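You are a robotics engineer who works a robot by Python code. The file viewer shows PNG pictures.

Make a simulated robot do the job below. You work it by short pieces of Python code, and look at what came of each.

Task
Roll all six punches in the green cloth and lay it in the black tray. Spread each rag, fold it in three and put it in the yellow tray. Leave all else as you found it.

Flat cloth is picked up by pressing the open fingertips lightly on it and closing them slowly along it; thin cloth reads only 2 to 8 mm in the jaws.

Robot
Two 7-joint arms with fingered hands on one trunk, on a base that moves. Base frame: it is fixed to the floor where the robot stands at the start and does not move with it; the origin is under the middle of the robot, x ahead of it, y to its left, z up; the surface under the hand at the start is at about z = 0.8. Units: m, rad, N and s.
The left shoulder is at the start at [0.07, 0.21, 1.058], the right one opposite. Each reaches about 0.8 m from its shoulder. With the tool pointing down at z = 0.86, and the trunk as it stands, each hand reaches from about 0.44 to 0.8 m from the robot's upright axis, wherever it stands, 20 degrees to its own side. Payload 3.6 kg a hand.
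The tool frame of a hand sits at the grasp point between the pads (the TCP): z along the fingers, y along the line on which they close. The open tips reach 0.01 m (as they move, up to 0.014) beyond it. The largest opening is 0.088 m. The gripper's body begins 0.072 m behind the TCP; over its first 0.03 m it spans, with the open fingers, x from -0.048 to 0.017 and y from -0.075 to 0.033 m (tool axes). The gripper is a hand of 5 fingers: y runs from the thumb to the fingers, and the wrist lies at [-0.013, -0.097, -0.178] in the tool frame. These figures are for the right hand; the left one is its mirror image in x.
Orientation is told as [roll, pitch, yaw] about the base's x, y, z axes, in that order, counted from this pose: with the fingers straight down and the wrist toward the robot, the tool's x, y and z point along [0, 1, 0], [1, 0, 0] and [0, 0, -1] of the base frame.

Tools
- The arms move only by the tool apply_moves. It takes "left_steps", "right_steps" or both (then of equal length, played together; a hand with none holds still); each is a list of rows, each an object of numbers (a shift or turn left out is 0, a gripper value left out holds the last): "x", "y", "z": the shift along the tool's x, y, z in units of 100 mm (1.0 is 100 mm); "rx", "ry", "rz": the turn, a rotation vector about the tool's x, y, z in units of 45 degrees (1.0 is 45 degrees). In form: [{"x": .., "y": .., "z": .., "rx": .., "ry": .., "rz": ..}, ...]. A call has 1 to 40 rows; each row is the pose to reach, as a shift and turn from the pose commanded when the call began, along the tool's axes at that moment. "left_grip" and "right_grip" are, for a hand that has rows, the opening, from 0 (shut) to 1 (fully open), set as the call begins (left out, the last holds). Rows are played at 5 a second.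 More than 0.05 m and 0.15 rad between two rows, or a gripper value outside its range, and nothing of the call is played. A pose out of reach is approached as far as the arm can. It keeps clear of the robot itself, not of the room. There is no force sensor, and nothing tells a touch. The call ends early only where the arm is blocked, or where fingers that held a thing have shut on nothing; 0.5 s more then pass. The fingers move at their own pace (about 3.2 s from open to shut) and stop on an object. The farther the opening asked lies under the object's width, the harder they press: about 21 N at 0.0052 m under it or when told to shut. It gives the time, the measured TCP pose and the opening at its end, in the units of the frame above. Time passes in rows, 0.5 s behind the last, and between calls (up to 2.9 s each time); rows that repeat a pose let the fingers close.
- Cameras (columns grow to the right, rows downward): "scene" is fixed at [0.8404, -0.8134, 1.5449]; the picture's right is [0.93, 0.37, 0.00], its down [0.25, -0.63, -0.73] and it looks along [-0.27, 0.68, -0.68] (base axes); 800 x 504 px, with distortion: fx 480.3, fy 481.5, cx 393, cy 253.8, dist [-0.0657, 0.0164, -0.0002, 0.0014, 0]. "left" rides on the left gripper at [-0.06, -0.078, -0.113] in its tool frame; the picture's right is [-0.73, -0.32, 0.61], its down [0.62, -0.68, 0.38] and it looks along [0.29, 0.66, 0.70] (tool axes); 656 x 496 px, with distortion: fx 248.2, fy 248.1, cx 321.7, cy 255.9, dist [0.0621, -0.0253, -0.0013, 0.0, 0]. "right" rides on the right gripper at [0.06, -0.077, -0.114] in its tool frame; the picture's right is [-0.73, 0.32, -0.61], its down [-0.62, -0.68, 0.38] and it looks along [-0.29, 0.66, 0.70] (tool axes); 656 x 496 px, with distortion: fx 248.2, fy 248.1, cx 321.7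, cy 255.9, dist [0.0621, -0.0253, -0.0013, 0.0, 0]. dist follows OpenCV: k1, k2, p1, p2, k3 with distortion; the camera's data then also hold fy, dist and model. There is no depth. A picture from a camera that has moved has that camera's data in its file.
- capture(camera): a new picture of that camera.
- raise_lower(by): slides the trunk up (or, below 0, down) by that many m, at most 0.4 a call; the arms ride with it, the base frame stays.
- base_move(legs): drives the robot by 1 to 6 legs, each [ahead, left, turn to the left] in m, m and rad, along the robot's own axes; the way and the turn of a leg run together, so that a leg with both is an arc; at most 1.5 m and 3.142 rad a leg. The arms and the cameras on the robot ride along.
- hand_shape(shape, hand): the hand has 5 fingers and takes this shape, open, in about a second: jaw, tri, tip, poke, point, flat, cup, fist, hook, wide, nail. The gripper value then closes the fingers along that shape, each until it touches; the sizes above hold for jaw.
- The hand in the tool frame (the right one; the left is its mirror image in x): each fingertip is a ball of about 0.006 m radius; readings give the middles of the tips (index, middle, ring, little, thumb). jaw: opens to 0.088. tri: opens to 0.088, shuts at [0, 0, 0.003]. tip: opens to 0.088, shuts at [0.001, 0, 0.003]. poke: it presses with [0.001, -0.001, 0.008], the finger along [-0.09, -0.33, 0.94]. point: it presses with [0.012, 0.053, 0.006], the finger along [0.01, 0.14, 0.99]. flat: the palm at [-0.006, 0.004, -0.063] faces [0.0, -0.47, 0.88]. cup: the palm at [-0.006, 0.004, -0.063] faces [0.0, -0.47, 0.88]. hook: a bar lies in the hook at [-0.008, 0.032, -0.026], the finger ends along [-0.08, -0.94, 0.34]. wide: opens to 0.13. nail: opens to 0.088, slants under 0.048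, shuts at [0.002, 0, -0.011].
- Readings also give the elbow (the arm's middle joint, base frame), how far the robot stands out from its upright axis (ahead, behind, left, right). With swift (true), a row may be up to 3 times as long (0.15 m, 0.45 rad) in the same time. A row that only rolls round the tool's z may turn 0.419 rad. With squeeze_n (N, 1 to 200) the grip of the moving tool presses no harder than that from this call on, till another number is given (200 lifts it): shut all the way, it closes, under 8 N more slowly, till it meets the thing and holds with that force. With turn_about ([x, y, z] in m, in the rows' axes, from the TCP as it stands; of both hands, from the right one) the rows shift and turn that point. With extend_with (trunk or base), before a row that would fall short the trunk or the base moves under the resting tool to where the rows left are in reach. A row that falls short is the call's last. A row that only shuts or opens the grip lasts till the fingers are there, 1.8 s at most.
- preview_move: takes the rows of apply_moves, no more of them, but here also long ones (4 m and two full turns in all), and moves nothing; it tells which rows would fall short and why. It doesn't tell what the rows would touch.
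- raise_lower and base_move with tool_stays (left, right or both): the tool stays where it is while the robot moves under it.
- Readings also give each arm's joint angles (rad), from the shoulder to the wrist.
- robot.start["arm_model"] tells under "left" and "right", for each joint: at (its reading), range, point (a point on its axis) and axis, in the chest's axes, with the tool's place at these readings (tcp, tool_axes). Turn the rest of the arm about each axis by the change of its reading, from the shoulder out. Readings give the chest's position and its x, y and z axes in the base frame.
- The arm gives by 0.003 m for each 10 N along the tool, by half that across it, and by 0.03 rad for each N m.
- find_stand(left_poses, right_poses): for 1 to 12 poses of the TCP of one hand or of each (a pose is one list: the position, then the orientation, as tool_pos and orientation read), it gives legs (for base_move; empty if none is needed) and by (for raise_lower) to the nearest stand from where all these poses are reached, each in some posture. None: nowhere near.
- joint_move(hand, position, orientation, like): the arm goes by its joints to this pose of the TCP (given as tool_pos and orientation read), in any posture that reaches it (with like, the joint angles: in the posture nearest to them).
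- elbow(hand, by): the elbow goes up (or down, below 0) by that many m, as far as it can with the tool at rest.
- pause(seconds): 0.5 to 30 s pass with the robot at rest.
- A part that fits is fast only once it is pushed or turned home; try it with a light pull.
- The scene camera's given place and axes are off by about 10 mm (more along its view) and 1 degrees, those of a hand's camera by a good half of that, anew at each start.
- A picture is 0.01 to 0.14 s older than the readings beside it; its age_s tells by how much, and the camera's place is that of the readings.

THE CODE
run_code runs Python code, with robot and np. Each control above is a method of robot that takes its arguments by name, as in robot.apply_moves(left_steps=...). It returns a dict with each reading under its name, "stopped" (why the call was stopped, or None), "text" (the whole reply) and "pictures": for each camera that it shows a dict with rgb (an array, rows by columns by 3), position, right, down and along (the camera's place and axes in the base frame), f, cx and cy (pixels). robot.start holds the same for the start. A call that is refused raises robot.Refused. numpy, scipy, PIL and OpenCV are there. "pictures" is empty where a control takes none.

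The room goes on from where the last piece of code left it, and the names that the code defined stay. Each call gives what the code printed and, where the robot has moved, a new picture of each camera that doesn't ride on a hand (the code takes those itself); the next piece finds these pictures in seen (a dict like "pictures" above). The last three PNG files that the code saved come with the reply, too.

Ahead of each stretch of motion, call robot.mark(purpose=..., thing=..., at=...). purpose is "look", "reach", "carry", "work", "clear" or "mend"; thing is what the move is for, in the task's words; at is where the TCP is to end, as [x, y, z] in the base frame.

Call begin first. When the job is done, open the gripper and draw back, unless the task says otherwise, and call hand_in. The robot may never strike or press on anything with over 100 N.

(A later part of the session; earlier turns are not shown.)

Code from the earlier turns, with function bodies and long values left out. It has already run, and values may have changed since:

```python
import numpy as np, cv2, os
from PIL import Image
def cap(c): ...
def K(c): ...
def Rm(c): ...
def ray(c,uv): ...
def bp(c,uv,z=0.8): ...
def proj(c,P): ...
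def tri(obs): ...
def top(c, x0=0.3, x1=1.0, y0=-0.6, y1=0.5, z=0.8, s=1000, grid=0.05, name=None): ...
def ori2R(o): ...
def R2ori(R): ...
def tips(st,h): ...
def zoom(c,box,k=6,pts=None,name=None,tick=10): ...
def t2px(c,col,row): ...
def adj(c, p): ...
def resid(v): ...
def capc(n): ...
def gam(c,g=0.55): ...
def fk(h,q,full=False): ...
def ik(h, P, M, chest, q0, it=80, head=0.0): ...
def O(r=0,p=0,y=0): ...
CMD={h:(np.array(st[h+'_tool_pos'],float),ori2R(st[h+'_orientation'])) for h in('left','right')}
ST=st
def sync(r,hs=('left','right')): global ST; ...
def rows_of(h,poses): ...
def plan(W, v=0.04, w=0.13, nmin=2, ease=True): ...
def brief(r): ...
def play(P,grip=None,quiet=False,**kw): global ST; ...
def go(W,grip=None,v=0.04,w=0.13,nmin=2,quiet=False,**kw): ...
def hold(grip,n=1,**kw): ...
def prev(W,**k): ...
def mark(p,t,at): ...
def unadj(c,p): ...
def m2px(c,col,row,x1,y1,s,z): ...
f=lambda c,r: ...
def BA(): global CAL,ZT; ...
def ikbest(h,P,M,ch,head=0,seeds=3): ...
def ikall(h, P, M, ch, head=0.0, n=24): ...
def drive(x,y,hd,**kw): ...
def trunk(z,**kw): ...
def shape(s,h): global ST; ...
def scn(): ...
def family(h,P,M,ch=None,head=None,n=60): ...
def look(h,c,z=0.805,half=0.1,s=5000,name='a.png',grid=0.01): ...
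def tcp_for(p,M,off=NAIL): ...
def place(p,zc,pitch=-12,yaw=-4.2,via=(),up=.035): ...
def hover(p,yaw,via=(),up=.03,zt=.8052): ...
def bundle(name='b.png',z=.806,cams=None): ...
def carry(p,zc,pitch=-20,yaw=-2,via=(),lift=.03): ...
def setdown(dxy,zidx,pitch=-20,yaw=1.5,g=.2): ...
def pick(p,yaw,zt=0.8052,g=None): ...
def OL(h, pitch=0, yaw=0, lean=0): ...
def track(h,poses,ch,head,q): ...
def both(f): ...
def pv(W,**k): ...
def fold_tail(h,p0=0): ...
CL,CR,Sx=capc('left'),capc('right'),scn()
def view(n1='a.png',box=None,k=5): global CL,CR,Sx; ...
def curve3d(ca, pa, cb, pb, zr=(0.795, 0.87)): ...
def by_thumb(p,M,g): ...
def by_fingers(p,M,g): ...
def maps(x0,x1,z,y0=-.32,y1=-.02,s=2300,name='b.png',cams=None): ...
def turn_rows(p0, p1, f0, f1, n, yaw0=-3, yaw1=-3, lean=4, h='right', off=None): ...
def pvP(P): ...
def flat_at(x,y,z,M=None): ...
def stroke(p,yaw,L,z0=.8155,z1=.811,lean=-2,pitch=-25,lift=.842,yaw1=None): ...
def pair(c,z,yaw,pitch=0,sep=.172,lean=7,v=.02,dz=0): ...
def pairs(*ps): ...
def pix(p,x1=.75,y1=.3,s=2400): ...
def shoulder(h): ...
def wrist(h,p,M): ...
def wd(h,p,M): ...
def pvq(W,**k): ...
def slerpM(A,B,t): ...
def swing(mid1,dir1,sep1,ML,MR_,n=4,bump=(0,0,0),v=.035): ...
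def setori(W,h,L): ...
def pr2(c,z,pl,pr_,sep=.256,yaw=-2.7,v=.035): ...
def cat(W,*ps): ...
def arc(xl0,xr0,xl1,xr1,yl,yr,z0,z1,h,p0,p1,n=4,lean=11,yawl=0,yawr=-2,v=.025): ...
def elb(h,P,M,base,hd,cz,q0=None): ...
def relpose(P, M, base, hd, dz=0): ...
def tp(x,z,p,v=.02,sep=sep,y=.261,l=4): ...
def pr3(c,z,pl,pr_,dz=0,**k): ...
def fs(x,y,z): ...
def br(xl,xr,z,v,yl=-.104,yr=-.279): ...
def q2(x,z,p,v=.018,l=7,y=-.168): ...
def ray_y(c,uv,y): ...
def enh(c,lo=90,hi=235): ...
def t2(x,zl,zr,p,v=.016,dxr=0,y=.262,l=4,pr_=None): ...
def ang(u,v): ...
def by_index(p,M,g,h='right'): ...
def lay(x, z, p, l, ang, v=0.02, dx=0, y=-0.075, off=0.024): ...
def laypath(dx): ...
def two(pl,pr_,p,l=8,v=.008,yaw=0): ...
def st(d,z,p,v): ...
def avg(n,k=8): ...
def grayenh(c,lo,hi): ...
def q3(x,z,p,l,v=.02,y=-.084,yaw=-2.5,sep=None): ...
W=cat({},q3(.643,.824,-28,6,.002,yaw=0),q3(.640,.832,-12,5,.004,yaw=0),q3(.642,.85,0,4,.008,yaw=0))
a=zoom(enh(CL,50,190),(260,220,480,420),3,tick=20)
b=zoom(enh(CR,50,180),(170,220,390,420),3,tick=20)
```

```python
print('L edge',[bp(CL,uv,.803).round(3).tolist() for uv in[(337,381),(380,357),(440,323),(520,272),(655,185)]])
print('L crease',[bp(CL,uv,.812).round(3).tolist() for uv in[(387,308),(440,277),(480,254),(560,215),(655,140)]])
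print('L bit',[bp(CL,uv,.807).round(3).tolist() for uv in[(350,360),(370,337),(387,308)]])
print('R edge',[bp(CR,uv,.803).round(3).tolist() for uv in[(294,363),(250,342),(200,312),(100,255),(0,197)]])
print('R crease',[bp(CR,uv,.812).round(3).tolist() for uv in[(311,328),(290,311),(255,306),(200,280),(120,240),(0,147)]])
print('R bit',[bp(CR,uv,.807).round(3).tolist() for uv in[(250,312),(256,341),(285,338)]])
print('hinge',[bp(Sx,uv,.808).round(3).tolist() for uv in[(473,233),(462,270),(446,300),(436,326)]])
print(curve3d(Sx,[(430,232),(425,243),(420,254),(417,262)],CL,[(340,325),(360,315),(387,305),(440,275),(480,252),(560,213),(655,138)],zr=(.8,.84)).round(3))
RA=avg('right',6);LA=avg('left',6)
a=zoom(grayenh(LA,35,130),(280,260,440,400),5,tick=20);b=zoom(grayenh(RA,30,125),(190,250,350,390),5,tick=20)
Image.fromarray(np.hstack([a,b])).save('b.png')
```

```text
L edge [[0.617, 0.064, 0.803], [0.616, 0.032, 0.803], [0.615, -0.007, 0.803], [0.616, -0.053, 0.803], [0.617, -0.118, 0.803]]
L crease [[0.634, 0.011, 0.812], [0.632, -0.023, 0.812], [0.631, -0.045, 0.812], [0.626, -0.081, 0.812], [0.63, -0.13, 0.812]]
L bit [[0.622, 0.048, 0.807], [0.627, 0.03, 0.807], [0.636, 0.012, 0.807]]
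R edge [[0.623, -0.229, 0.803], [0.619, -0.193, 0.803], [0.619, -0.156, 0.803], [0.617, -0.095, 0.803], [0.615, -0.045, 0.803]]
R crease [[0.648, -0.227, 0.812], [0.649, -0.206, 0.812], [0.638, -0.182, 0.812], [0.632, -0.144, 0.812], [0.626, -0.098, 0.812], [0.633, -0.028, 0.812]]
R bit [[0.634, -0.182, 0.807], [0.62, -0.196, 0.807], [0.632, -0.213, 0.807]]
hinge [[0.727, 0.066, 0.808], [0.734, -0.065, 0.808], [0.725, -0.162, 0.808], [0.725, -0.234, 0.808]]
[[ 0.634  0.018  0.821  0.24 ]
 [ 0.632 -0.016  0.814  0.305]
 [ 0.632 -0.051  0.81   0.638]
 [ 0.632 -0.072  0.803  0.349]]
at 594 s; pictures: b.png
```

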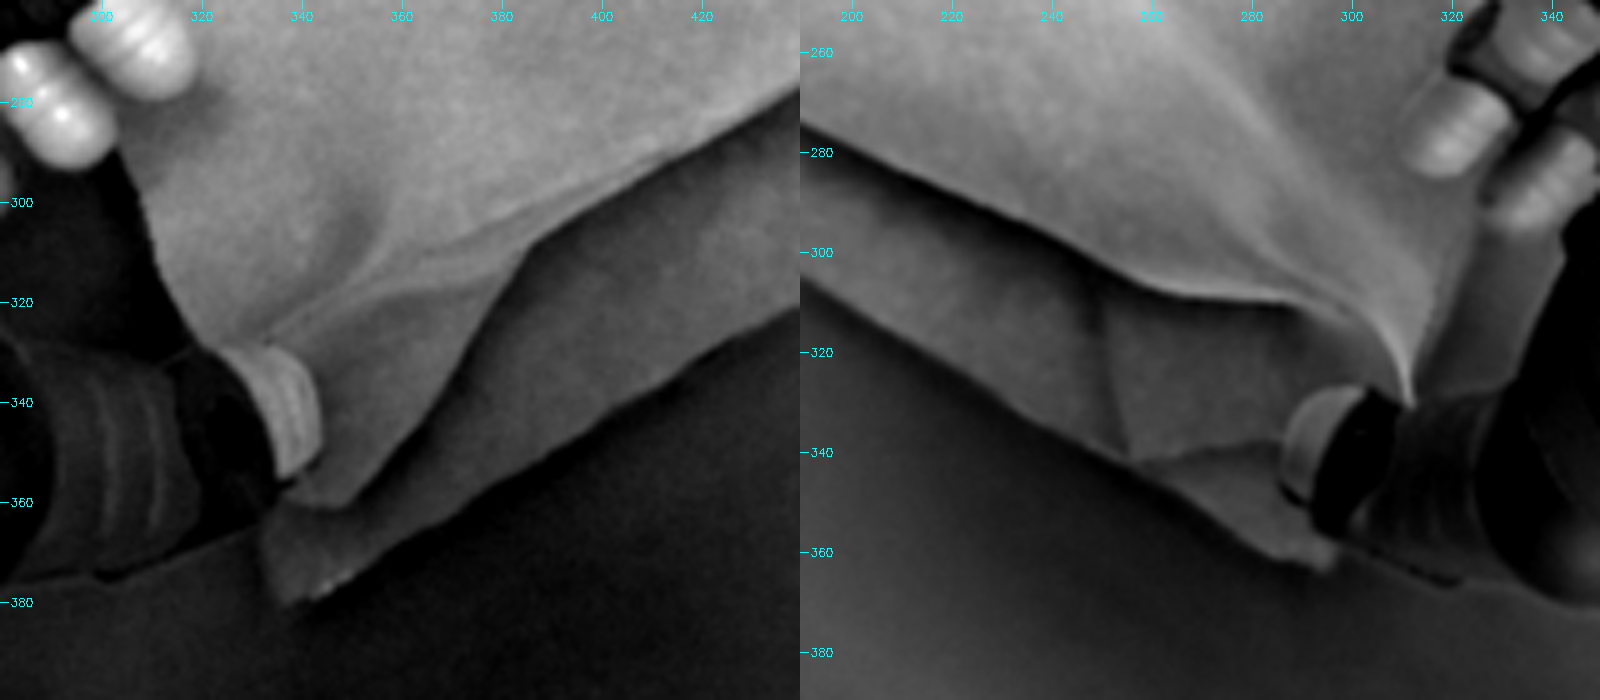

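```python
SA=avg('scene',10)
zoom(grayenh(SA,45,125),(382,285,446,332),16,name='s.png')
zoom(grayenh(RA,30,125),(230,230,350,380),7,tick=10,name='b.png')
```

```text
at 594 s; pictures: s.png, b.png
```

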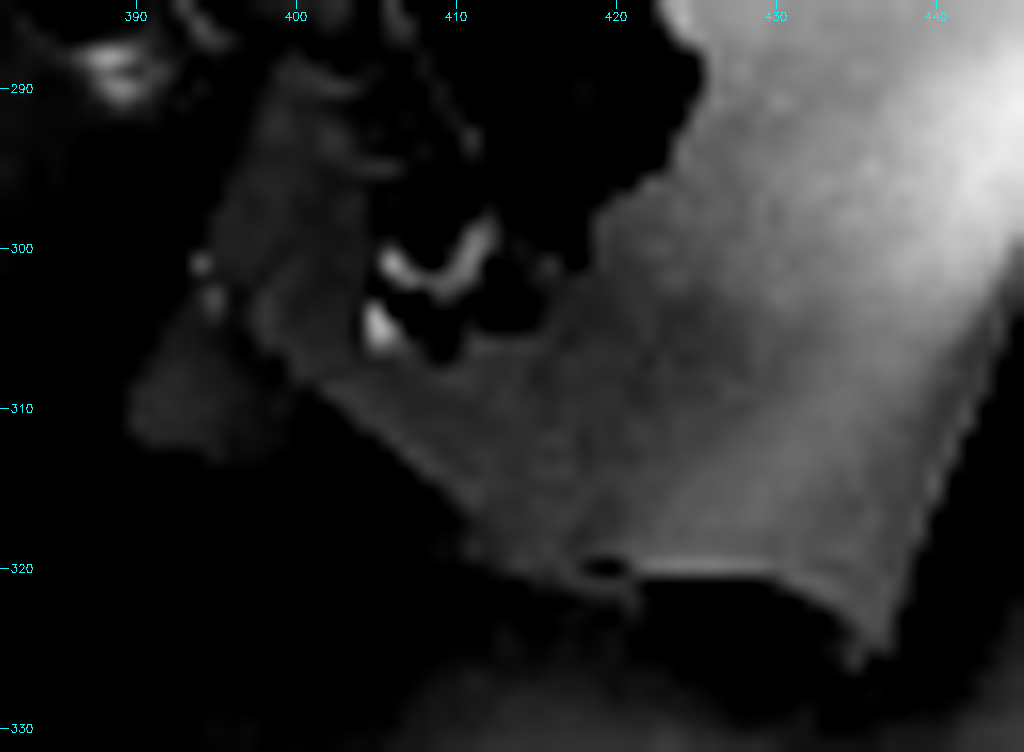

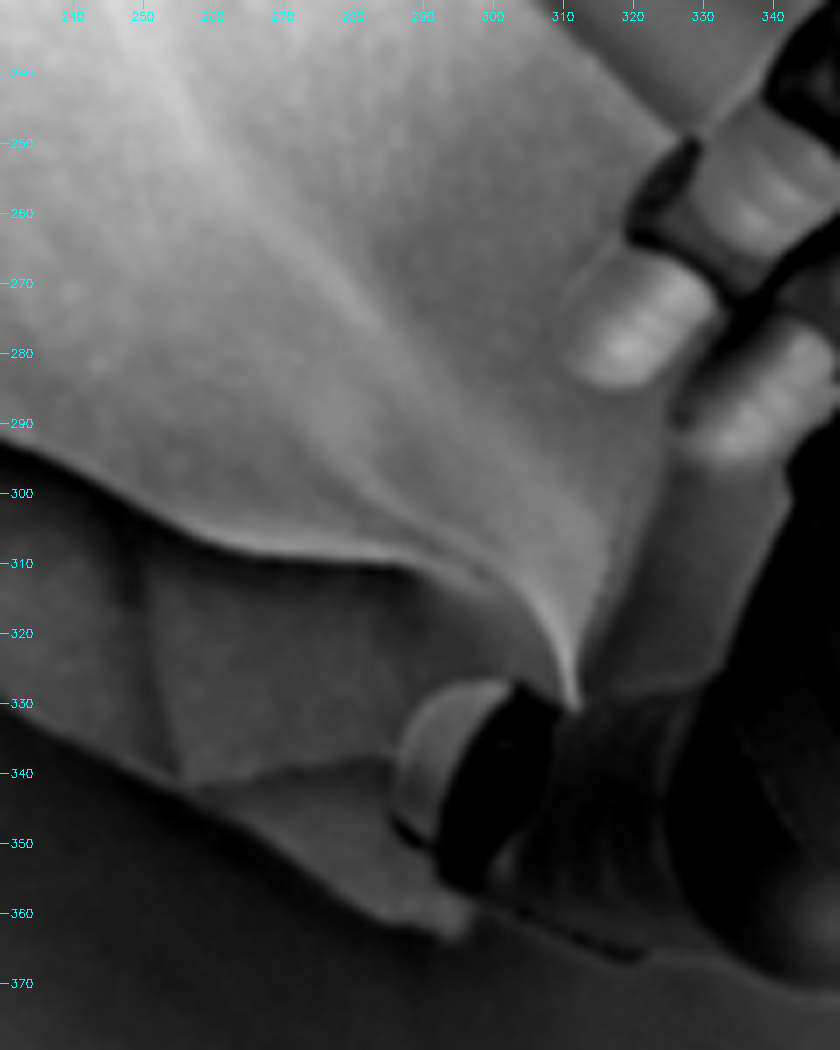

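```python
print(bp(Sx,(421,322),.806).round(3))
W=cat({},two((.675,.031,.848),(.673,-.197,.848),0,l=4,v=.014),two((.692,.028,.832),(.689,-.194,.832),0,l=4,v=.010),two((.692,.028,.809),(.689,-.194,.809),0,l=4,v=.006))
print(pvq(W))
mark('reach','grey rag',W['left'][-1][0])
r=go(W,grip={'left':.42,'right':.42})
view(box=(370,200,490,340),k=7)
print(tips(ST,'left').round(4));print(tips(ST,'right').round(4))
```

```text
[ 0.694 -0.234  0.806]
(True, 10, 'every row is in reach')
t=596.4 stopped=None
 l [0.692  0.0271 0.8115] ori[-4.1 -0.1 -0.1] w=0.0374 el[0.41 0.26 1.06] q[ 0.33  0.56 -1.03  1.67  0.02 -0.98  1.15]
 r [ 0.6888 -0.1943  0.8118] ori[4.1 0.1 0. ] w=0.0371 el[ 0.44 -0.45  1.08] q[ 0.47  0.6  -1.24  1.67  0.04 -1.    1.32] 
 chest [0.2366, -0.0871, 1.3194] base [0.236, -0.0881, 0.006]
[[0.7161 0.0213 0.8091]
 [0.7168 0.0358 0.8079]
 [0.7176 0.0497 0.8101]
 [0.7193 0.0632 0.8207]
 [0.667  0.0268 0.8096]]
[[ 0.7132 -0.1888  0.8091]
 [ 0.7131 -0.204   0.8079]
 [ 0.7132 -0.2168  0.8101]
 [ 0.7161 -0.2311  0.8196]
 [ 0.6634 -0.1943  0.8098]]
at 596 s; pictures: scene, a.png, s.png
```

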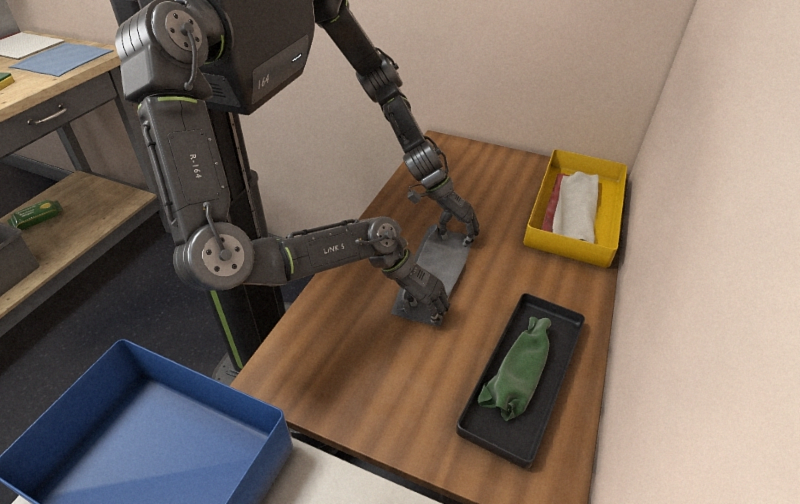

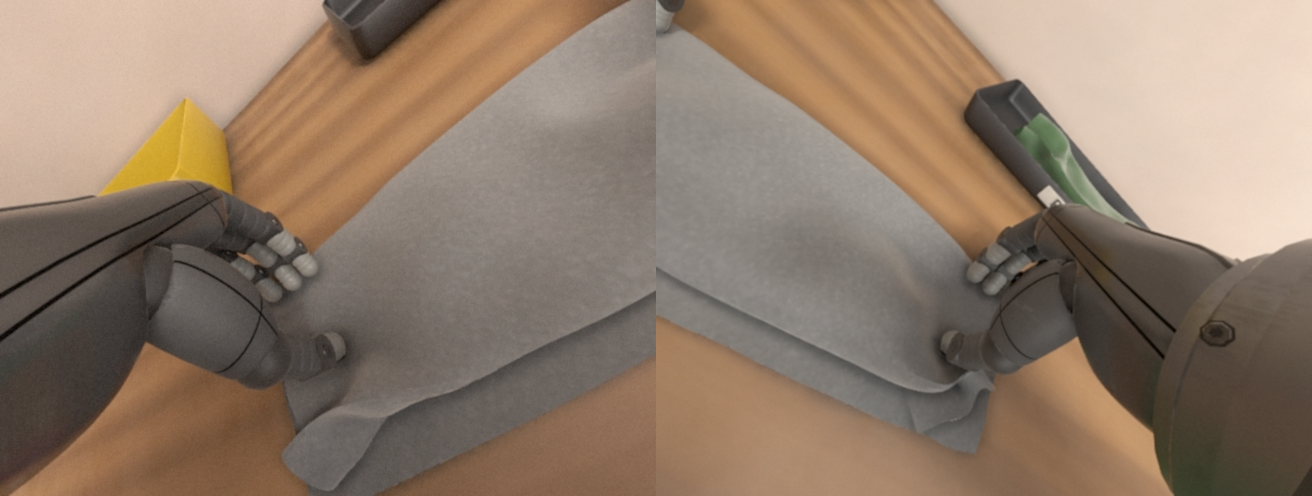

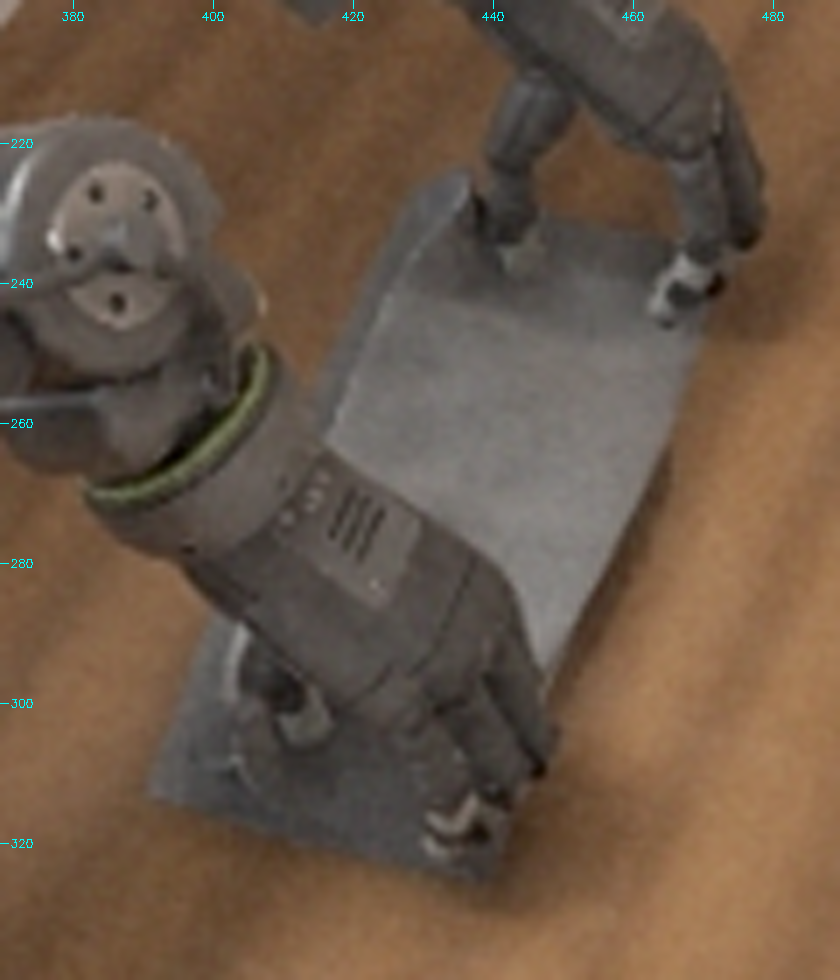

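```python
r=hold({'left':0,'right':0},n=8,squeeze_n=10)
SEP=.219
mark('carry','grey rag',[.955,.37,.84])
W=cat({},q3(.6905,.83,0,5,.007,yaw=-.7,y=-.0835),q3(.693,.90,-3,8,.014,yaw=-.7,y=-.0835))
r=go(W)
view(box=(380,170,500,330),k=6)
```

```text
t=600.3 stopped=None
 l [0.6922 0.0263 0.8122] ori[-4.2 -0.2 -0.1] w=0.0000 el[0.41 0.26 1.06] q[ 0.33  0.56 -1.03  1.67  0.02 -0.98  1.15]
 r [ 0.6893 -0.1938  0.8123] ori[ 4.1 -0.1  0.1] w=0.0000 el[ 0.44 -0.45  1.08] q[ 0.47  0.6  -1.24  1.68  0.03 -1.    1.32] 
 chest [0.2367, -0.0873, 1.3193] base [0.236, -0.0881, 0.006]
t=602.8 stopped=None
 l [0.6941 0.025  0.9003] ori[-8.  -2.8 -0.9] w=0.0000 el[0.41 0.3  1.09] q[ 0.36  0.68 -0.97  1.96  0.13 -1.11  1.14]
 r [ 0.692  -0.1935  0.8997] ori[ 7.8 -2.9 -0.7] w=0.0000 el[ 0.44 -0.48  1.11] q[ 0.51  0.72 -1.17  1.97  0.11 -1.14  1.33] 
 chest [0.2385, -0.0873, 1.3195] base [0.236, -0.0881, 0.006]
at 603 s; pictures: scene, a.png, s.png
```

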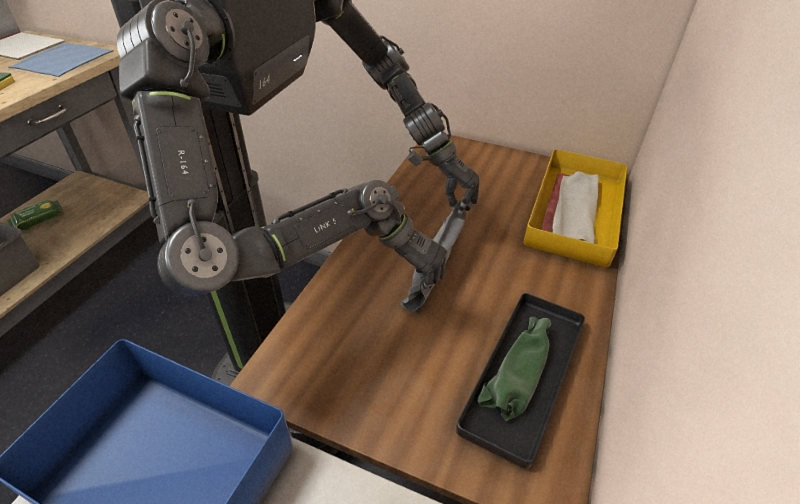

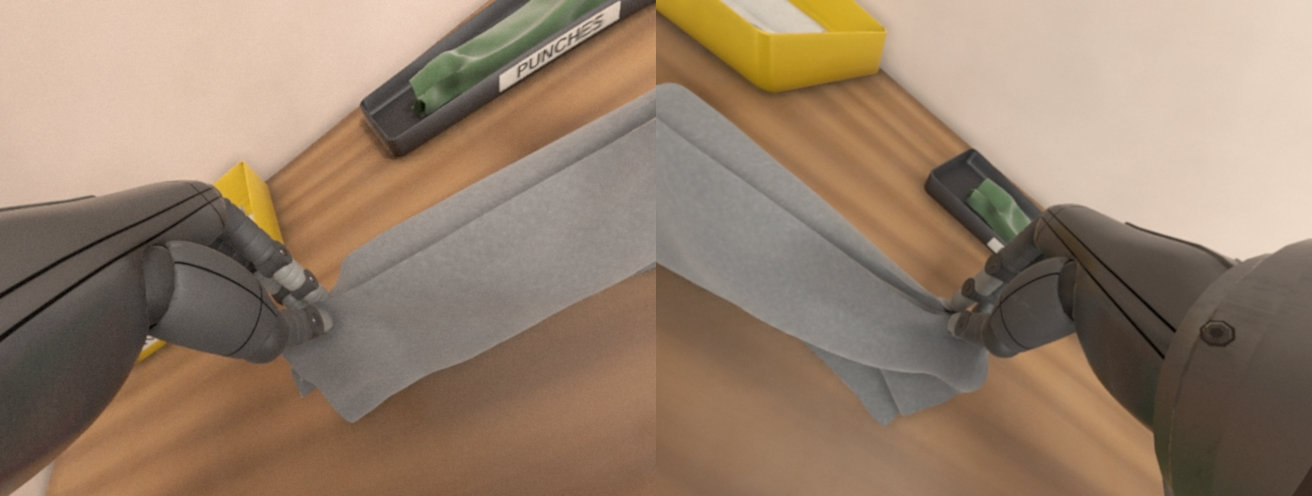

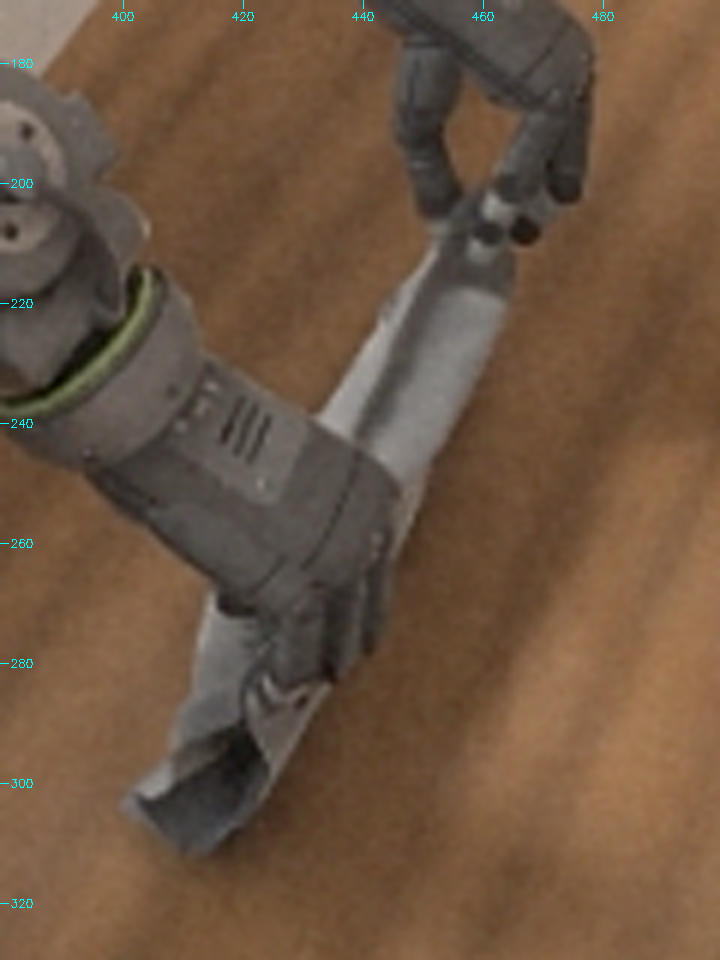

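```python
view(box=(390,190,480,320),k=8)
RA=avg('right',5);LA=avg('left',5)
a=zoom(grayenh(LA,50,160),(260,240,440,440),4,tick=20);b=zoom(grayenh(RA,50,150),(150,240,350,440),4,tick=20)
Image.fromarray(np.hstack([a,b])).save('b.png')
for uv in[(232,426),(245,416),(322,388)]:
    print(uv,[(bp(CR,uv,z).round(3).tolist(),proj(Sx,bp(CR,uv,z))[0].round(0).tolist()) for z in(.803,.82,.835,.85,.865)])
```

```text
(232, 426) [([0.635, -0.202, 0.803], [399.0, 304.0]), ([0.633, -0.198, 0.82], [398.0, 297.0]), ([0.631, -0.195, 0.835], [398.0, 290.0]), ([0.629, -0.191, 0.85], [398.0, 284.0]), ([0.627, -0.187, 0.865], [398.0, 277.0])]
(245, 416) [([0.644, -0.208, 0.803], [402.0, 307.0]), ([0.641, -0.203, 0.82], [401.0, 299.0]), ([0.638, -0.199, 0.835], [401.0, 293.0]), ([0.636, -0.195, 0.85], [401.0, 286.0]), ([0.634, -0.191, 0.865], [400.0, 279.0])]
(322, 388) [([0.688, -0.262, 0.803], [413.0, 333.0]), ([0.682, -0.254, 0.82], [412.0, 323.0]), ([0.676, -0.246, 0.835], [411.0, 315.0]), ([0.671, -0.238, 0.85], [410.0, 306.0]), ([0.665, -0.231, 0.865], [409.0, 297.0])]
at 603 s; pictures: a.png, s.png, b.png
```

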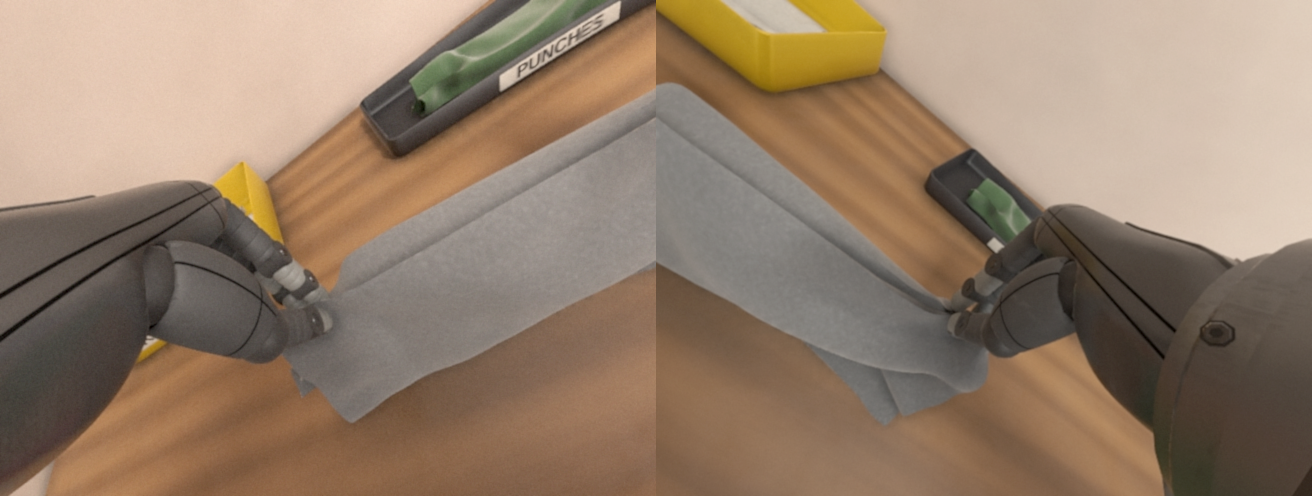

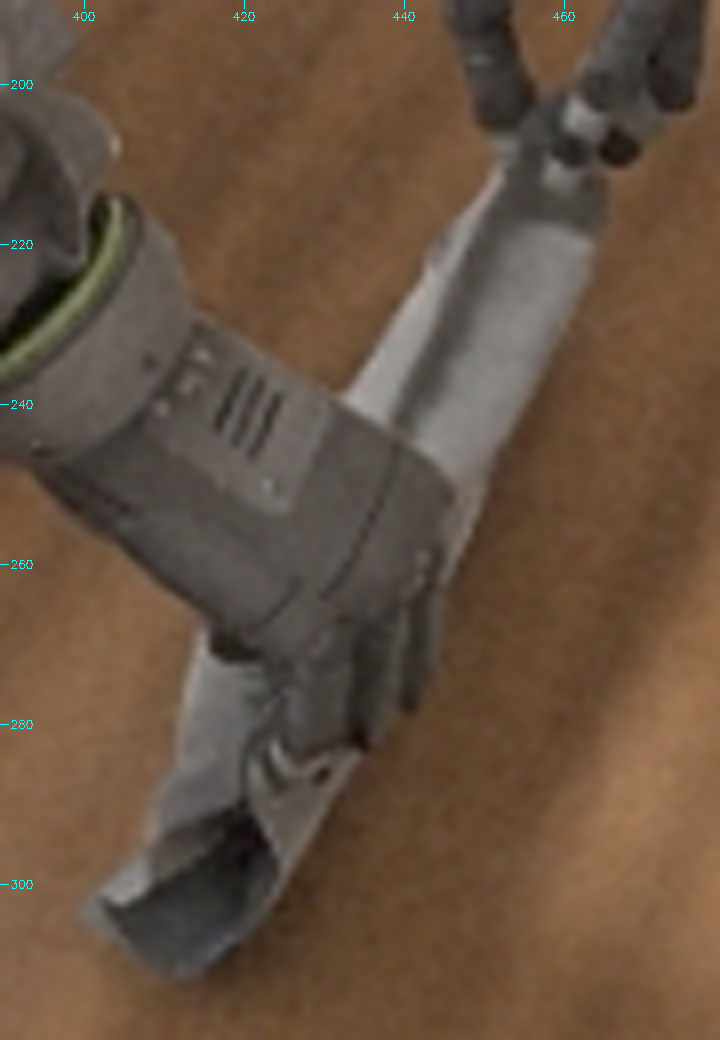

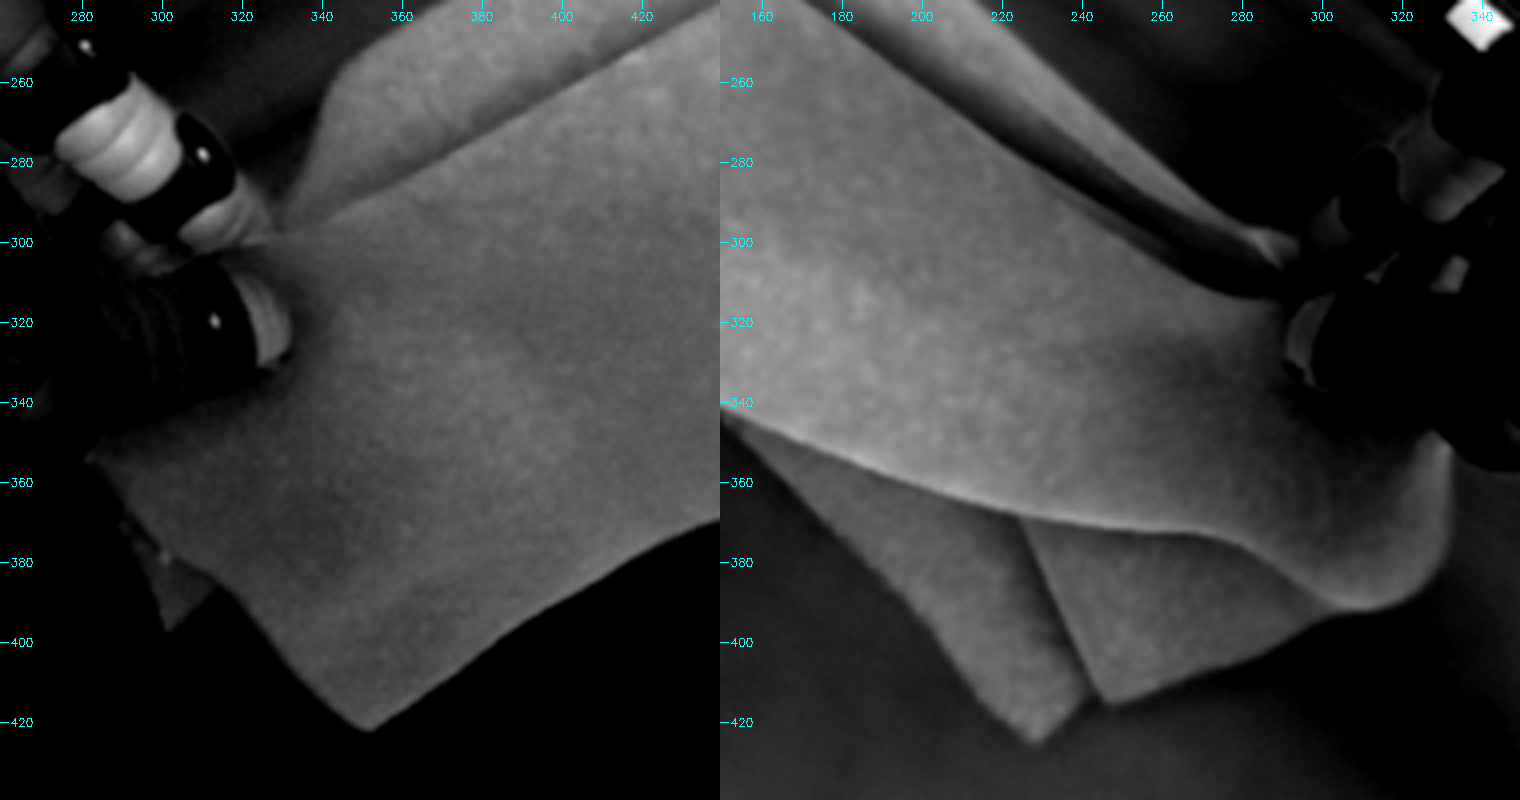

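```python
PL=CMD['left'][0]
print(curve3d(CL,[(350,421),(400,391),(440,369),(500,343),(560,313),(640,272)],CR,[(0,262),(60,298),(110,325),(155,345),(220,367),(275,374),(305,391)],zr=(.8,.9)).round(3))
for z in(.803,.82,.835,.85):
    p=bp(CL,(302,397),z);print(p.round(3),np.linalg.norm(p-PL).round(3),proj(Sx,p)[0].round(0),proj(CR,p)[0].round(0))
print('bottom edge',[bp(CR,uv,.803).round(3).tolist() for uv in[(229,426),(195,390),(155,347)]],bp(CL,(650,270),.803).round(3))
print('far leg',curve3d(CL,[(340,280),(348,255),(400,225),(480,182),(560,142),(640,97)],CR,[(0,87),(25,84),(70,115),(130,168),(200,228),(260,283),(290,298)],zr=(.8,.92)).round(3))
im=gam(CL,.7)['rgb'].copy()
for t in np.linspace(0,1,30):
    p=np.array([.635,-.202,.803])*(1-t)+bp(CL,(302,397),.803)*t;u=proj(CL,p)[0];cv2.circle(im,(int(u[0]),int(u[1])),2,(0,255,0),-1)
Image.fromarray(im).save('b.png')
```

```text
[[   0.661    0.07     0.8   1610.169]
 [   0.662    0.027    0.8     76.422]
 [   0.661   -0.006    0.8     23.246]
 [   0.657   -0.046    0.805    0.758]
 [   0.657   -0.084    0.801    0.541]
 [   0.647   -0.108    0.841    0.134]]
[0.693 0.103 0.803] 0.124 [463. 222.] [-1000. -1000.]
[0.687 0.093 0.82 ] 0.104 [460. 219.] [-1000. -1000.]
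[0.681 0.084 0.835] 0.088 [457. 216.] [-1000. -1000.]
[0.675 0.075 0.85 ] 0.073 [455. 212.] [-1000. -1000.]
bottom edge [[0.634, -0.2, 0.803], [0.644, -0.167, 0.803], [0.656, -0.127, 0.803]] [ 0.653 -0.133  0.803]
far leg [[ 0.708  0.01   0.885  2.322]
 [ 0.711 -0.004  0.896  0.132]
 [ 0.72  -0.039  0.88   0.135]
 [ 0.71  -0.082  0.884  0.117]
 [ 0.705 -0.122  0.879  0.032]
 [ 0.693 -0.145  0.889  0.336]]
at 603 s; pictures: b.png
```

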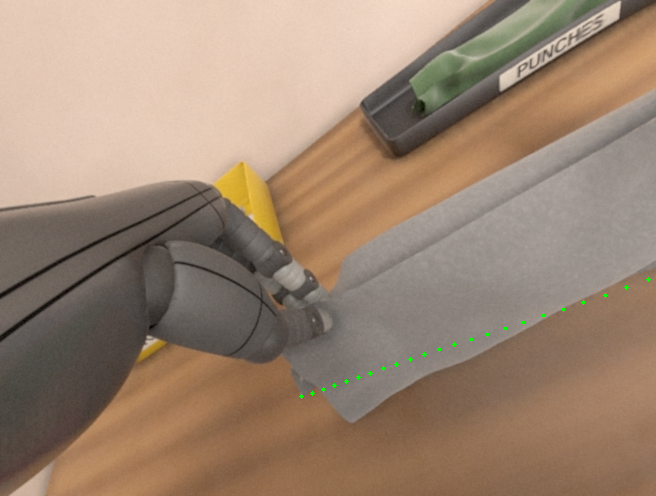

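```python
mark('mend','grey rag',[.72,.026,.824])
W=cat({},q3(.705,.865,-6,6,.012,yaw=-.7,y=-.0835),q3(.72,.838,-12,5,.010,yaw=-.7,y=-.0835),q3(.722,.822,-12,5,.007,yaw=-.7,y=-.0835))
r=go(W)
view(box=(380,200,500,340),k=7)
```

```text
t=605.3 stopped=None
 l [0.7237 0.0254 0.8226] ori[ -4.9 -12.1  -0.8] w=0.0000 el[0.4  0.26 1.06] q[ 0.3   0.54 -1.    1.63 -0.24 -0.84  1.27]
 r [ 0.7211 -0.1935  0.8218] ori[  4.8 -11.9  -0.8] w=0.0000 el[ 0.43 -0.44  1.08] q[ 0.43  0.58 -1.21  1.63 -0.25 -0.92  1.47] 
 chest [0.2385, -0.0872, 1.3194] base [0.236, -0.0881, 0.006]
at 605 s; pictures: scene, a.png, s.png
```

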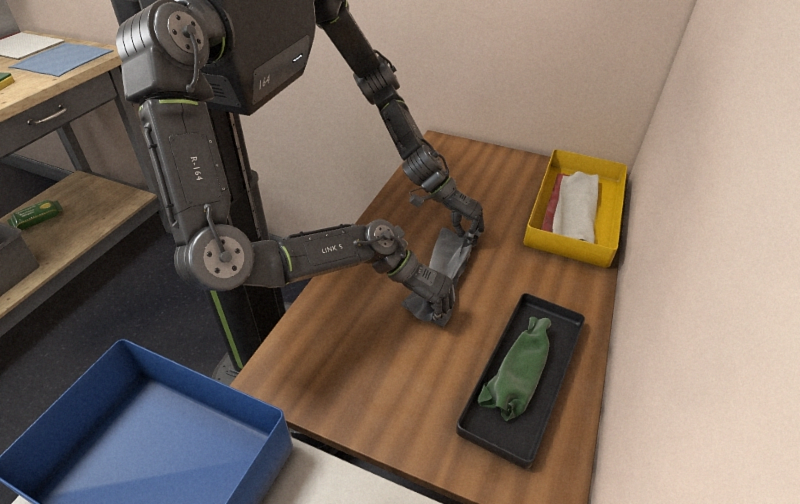

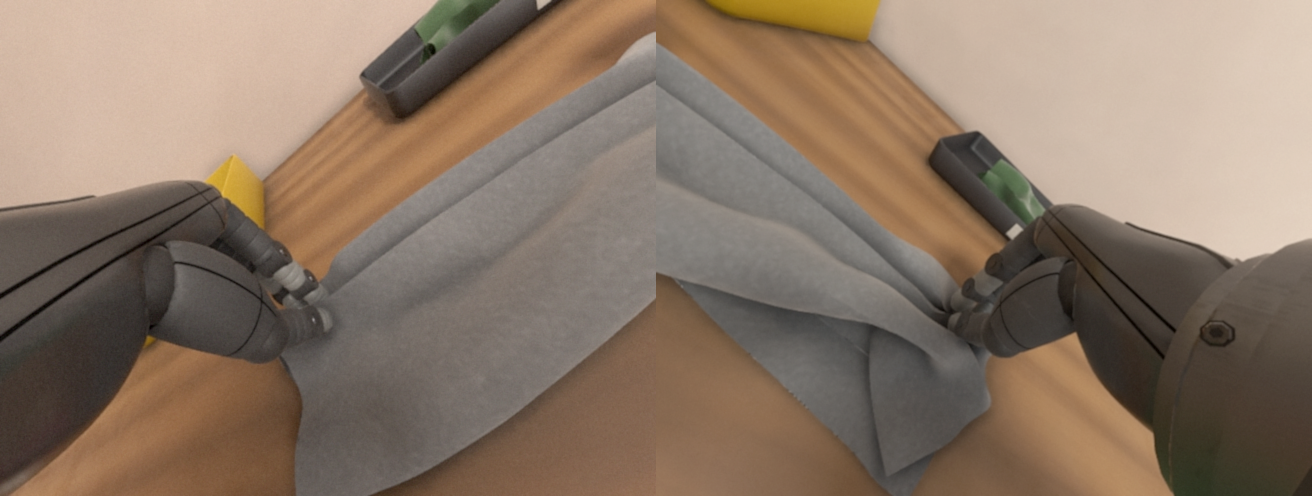

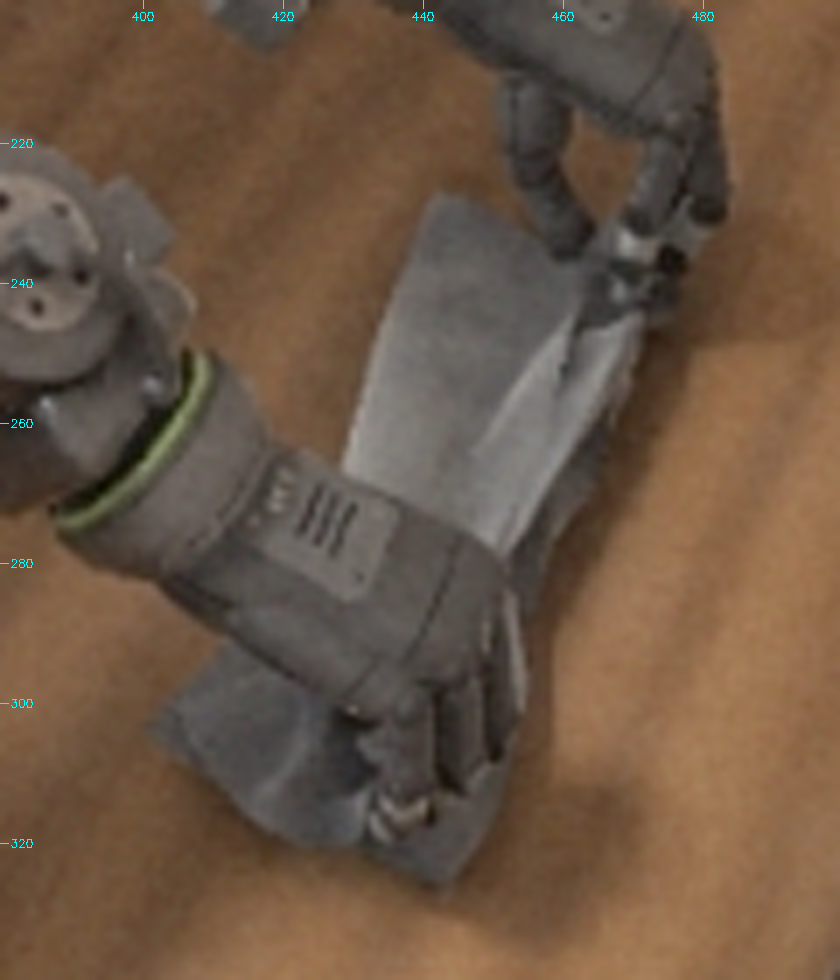

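```python
RA=avg('right',5);LA=avg('left',5);SA=avg('scene',8)
a=zoom(grayenh(LA,50,170),(260,200,560,496),2,tick=20);b=zoom(grayenh(RA,45,160),(60,200,360,496),2,tick=20)
Image.fromarray(np.hstack([a,b])).save('b.png')
zoom(grayenh(SA,35,140),(392,218,486,332),9,name='s.png')
print('A',tri([(SA,(404,304)),(RA,(229,475))]))
print('side',tri([(SA,(415,316)),(RA,(335,405))]))
print(curve3d(RA,[(0,275),(60,290),(120,305),(180,320),(215,326)],LA,[(360,496),(430,468),(520,415),(600,345),(656,298)],zr=(.8,.85)).round(3))
print([bp(LA,uv,.81).round(3).tolist() for uv in[(298,496),(360,496),(430,468),(520,415),(600,345),(656,298)]])
```

```text
A (array([ 0.6432, -0.1912,  0.7936]), [array([-0.1,  0. ]), array([ 0.1, -0.6])])
side (array([ 0.6799, -0.2267,  0.8108]), [array([ 0.5, -0.1]), array([0.2, 2.4])])
[[   0.666   -0.079    0.8     19.056]
 [   0.671   -0.095    0.8     69.259]
 [   0.677   -0.114    0.8    122.235]
 [   0.684   -0.137    0.8   2021.785]
 [   0.69    -0.152    0.8   2021.785]]
[[0.659, 0.059, 0.81], [0.651, 0.034, 0.81], [0.649, 0.008, 0.81], [0.651, -0.022, 0.81], [0.657, -0.05, 0.81], [0.659, -0.069, 0.81]]
at 605 s; pictures: b.png, s.png
```

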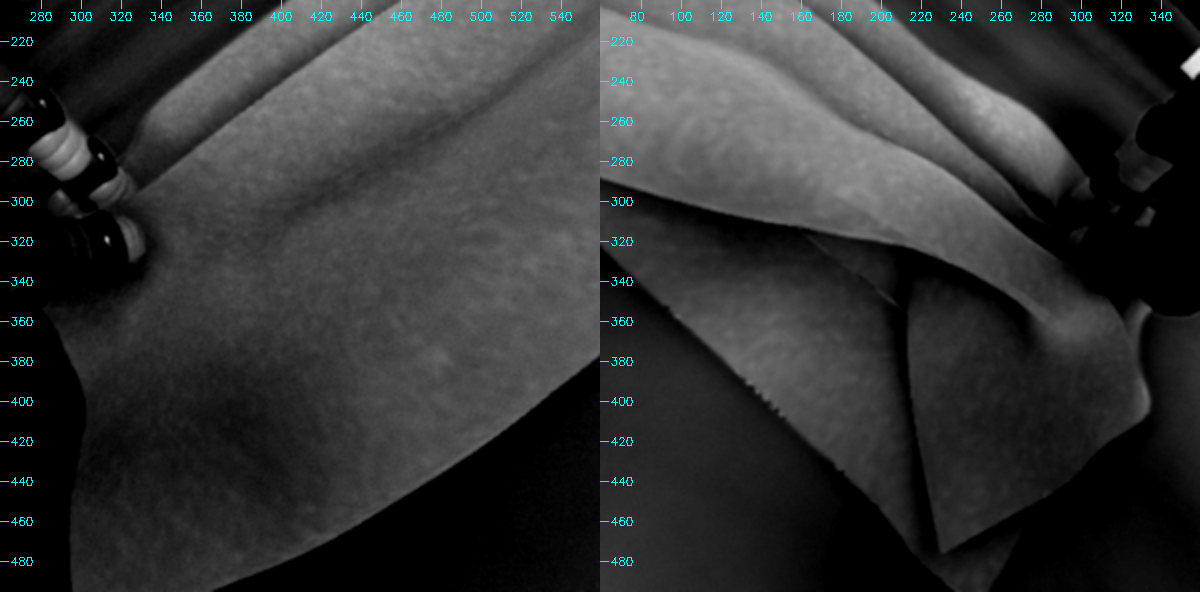

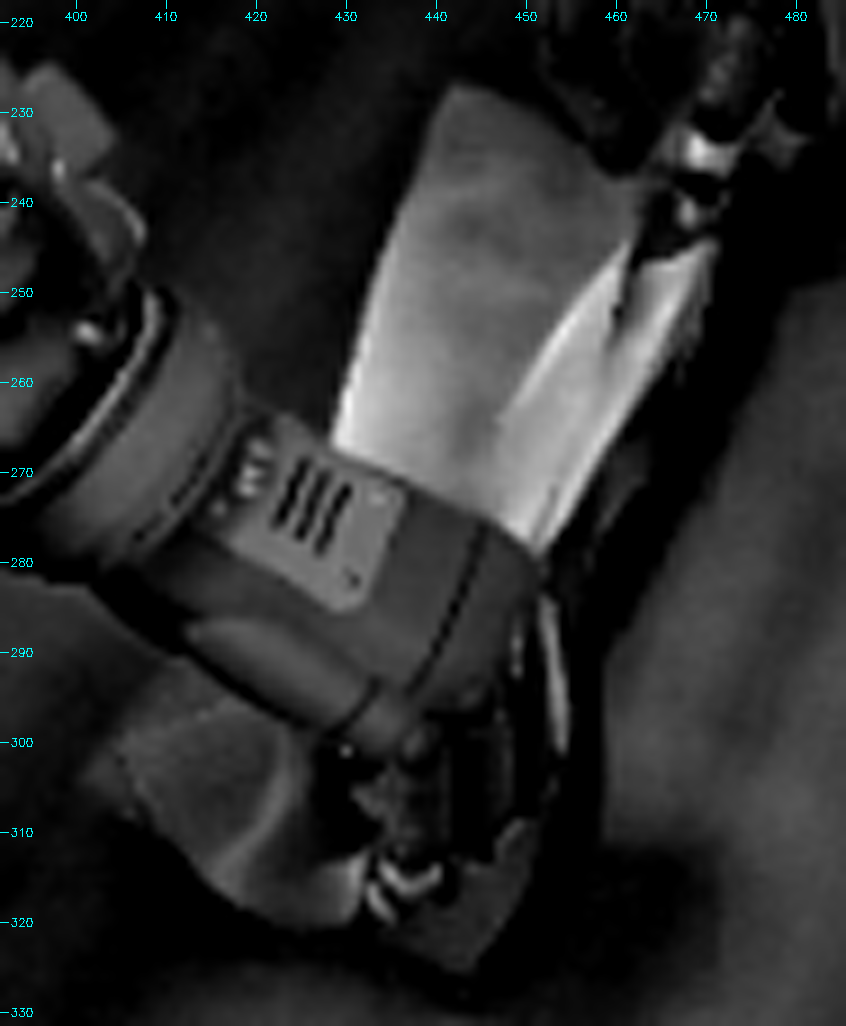

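```python
W=cat({},two((.724,.026,.822),(.722,-.193,.822),-8,l=5,v=.002),two((.724,.027,.828),(.722,-.194,.828),-2,l=5,v=.003),two((.70,.032,.856),(.712,-.20,.856),0,l=5,v=.012))
r=go(W,grip={'left':.33,'right':.33},w=.08)
view(box=(390,205,500,340),k=8)
RA=avg('right',5);LA=avg('left',5)
a=zoom(grayenh(LA,50,170),(240,180,500,440),3,tick=20);b=zoom(grayenh(RA,45,160),(120,180,380,440),3,tick=20)
Image.fromarray(np.hstack([a,b])).save('b.png')
```

```text
t=607.5 stopped=None
 l [0.6999 0.0316 0.8563] ori[-5.  -0.1  0.2] w=0.0290 el[0.42 0.28 1.08] q[ 0.37  0.62 -1.    1.81  0.11 -1.08  1.13]
 r [ 0.7121 -0.2006  0.8556] ori[ 4.8 -0.2 -0.1] w=0.0302 el[ 0.45 -0.46  1.1 ] q[ 0.56  0.66 -1.24  1.76  0.15 -1.05  1.29] 
 chest [0.2385, -0.0873, 1.3191] base [0.236, -0.0881, 0.006]
at 607 s; pictures: scene, a.png, s.png, b.png
```

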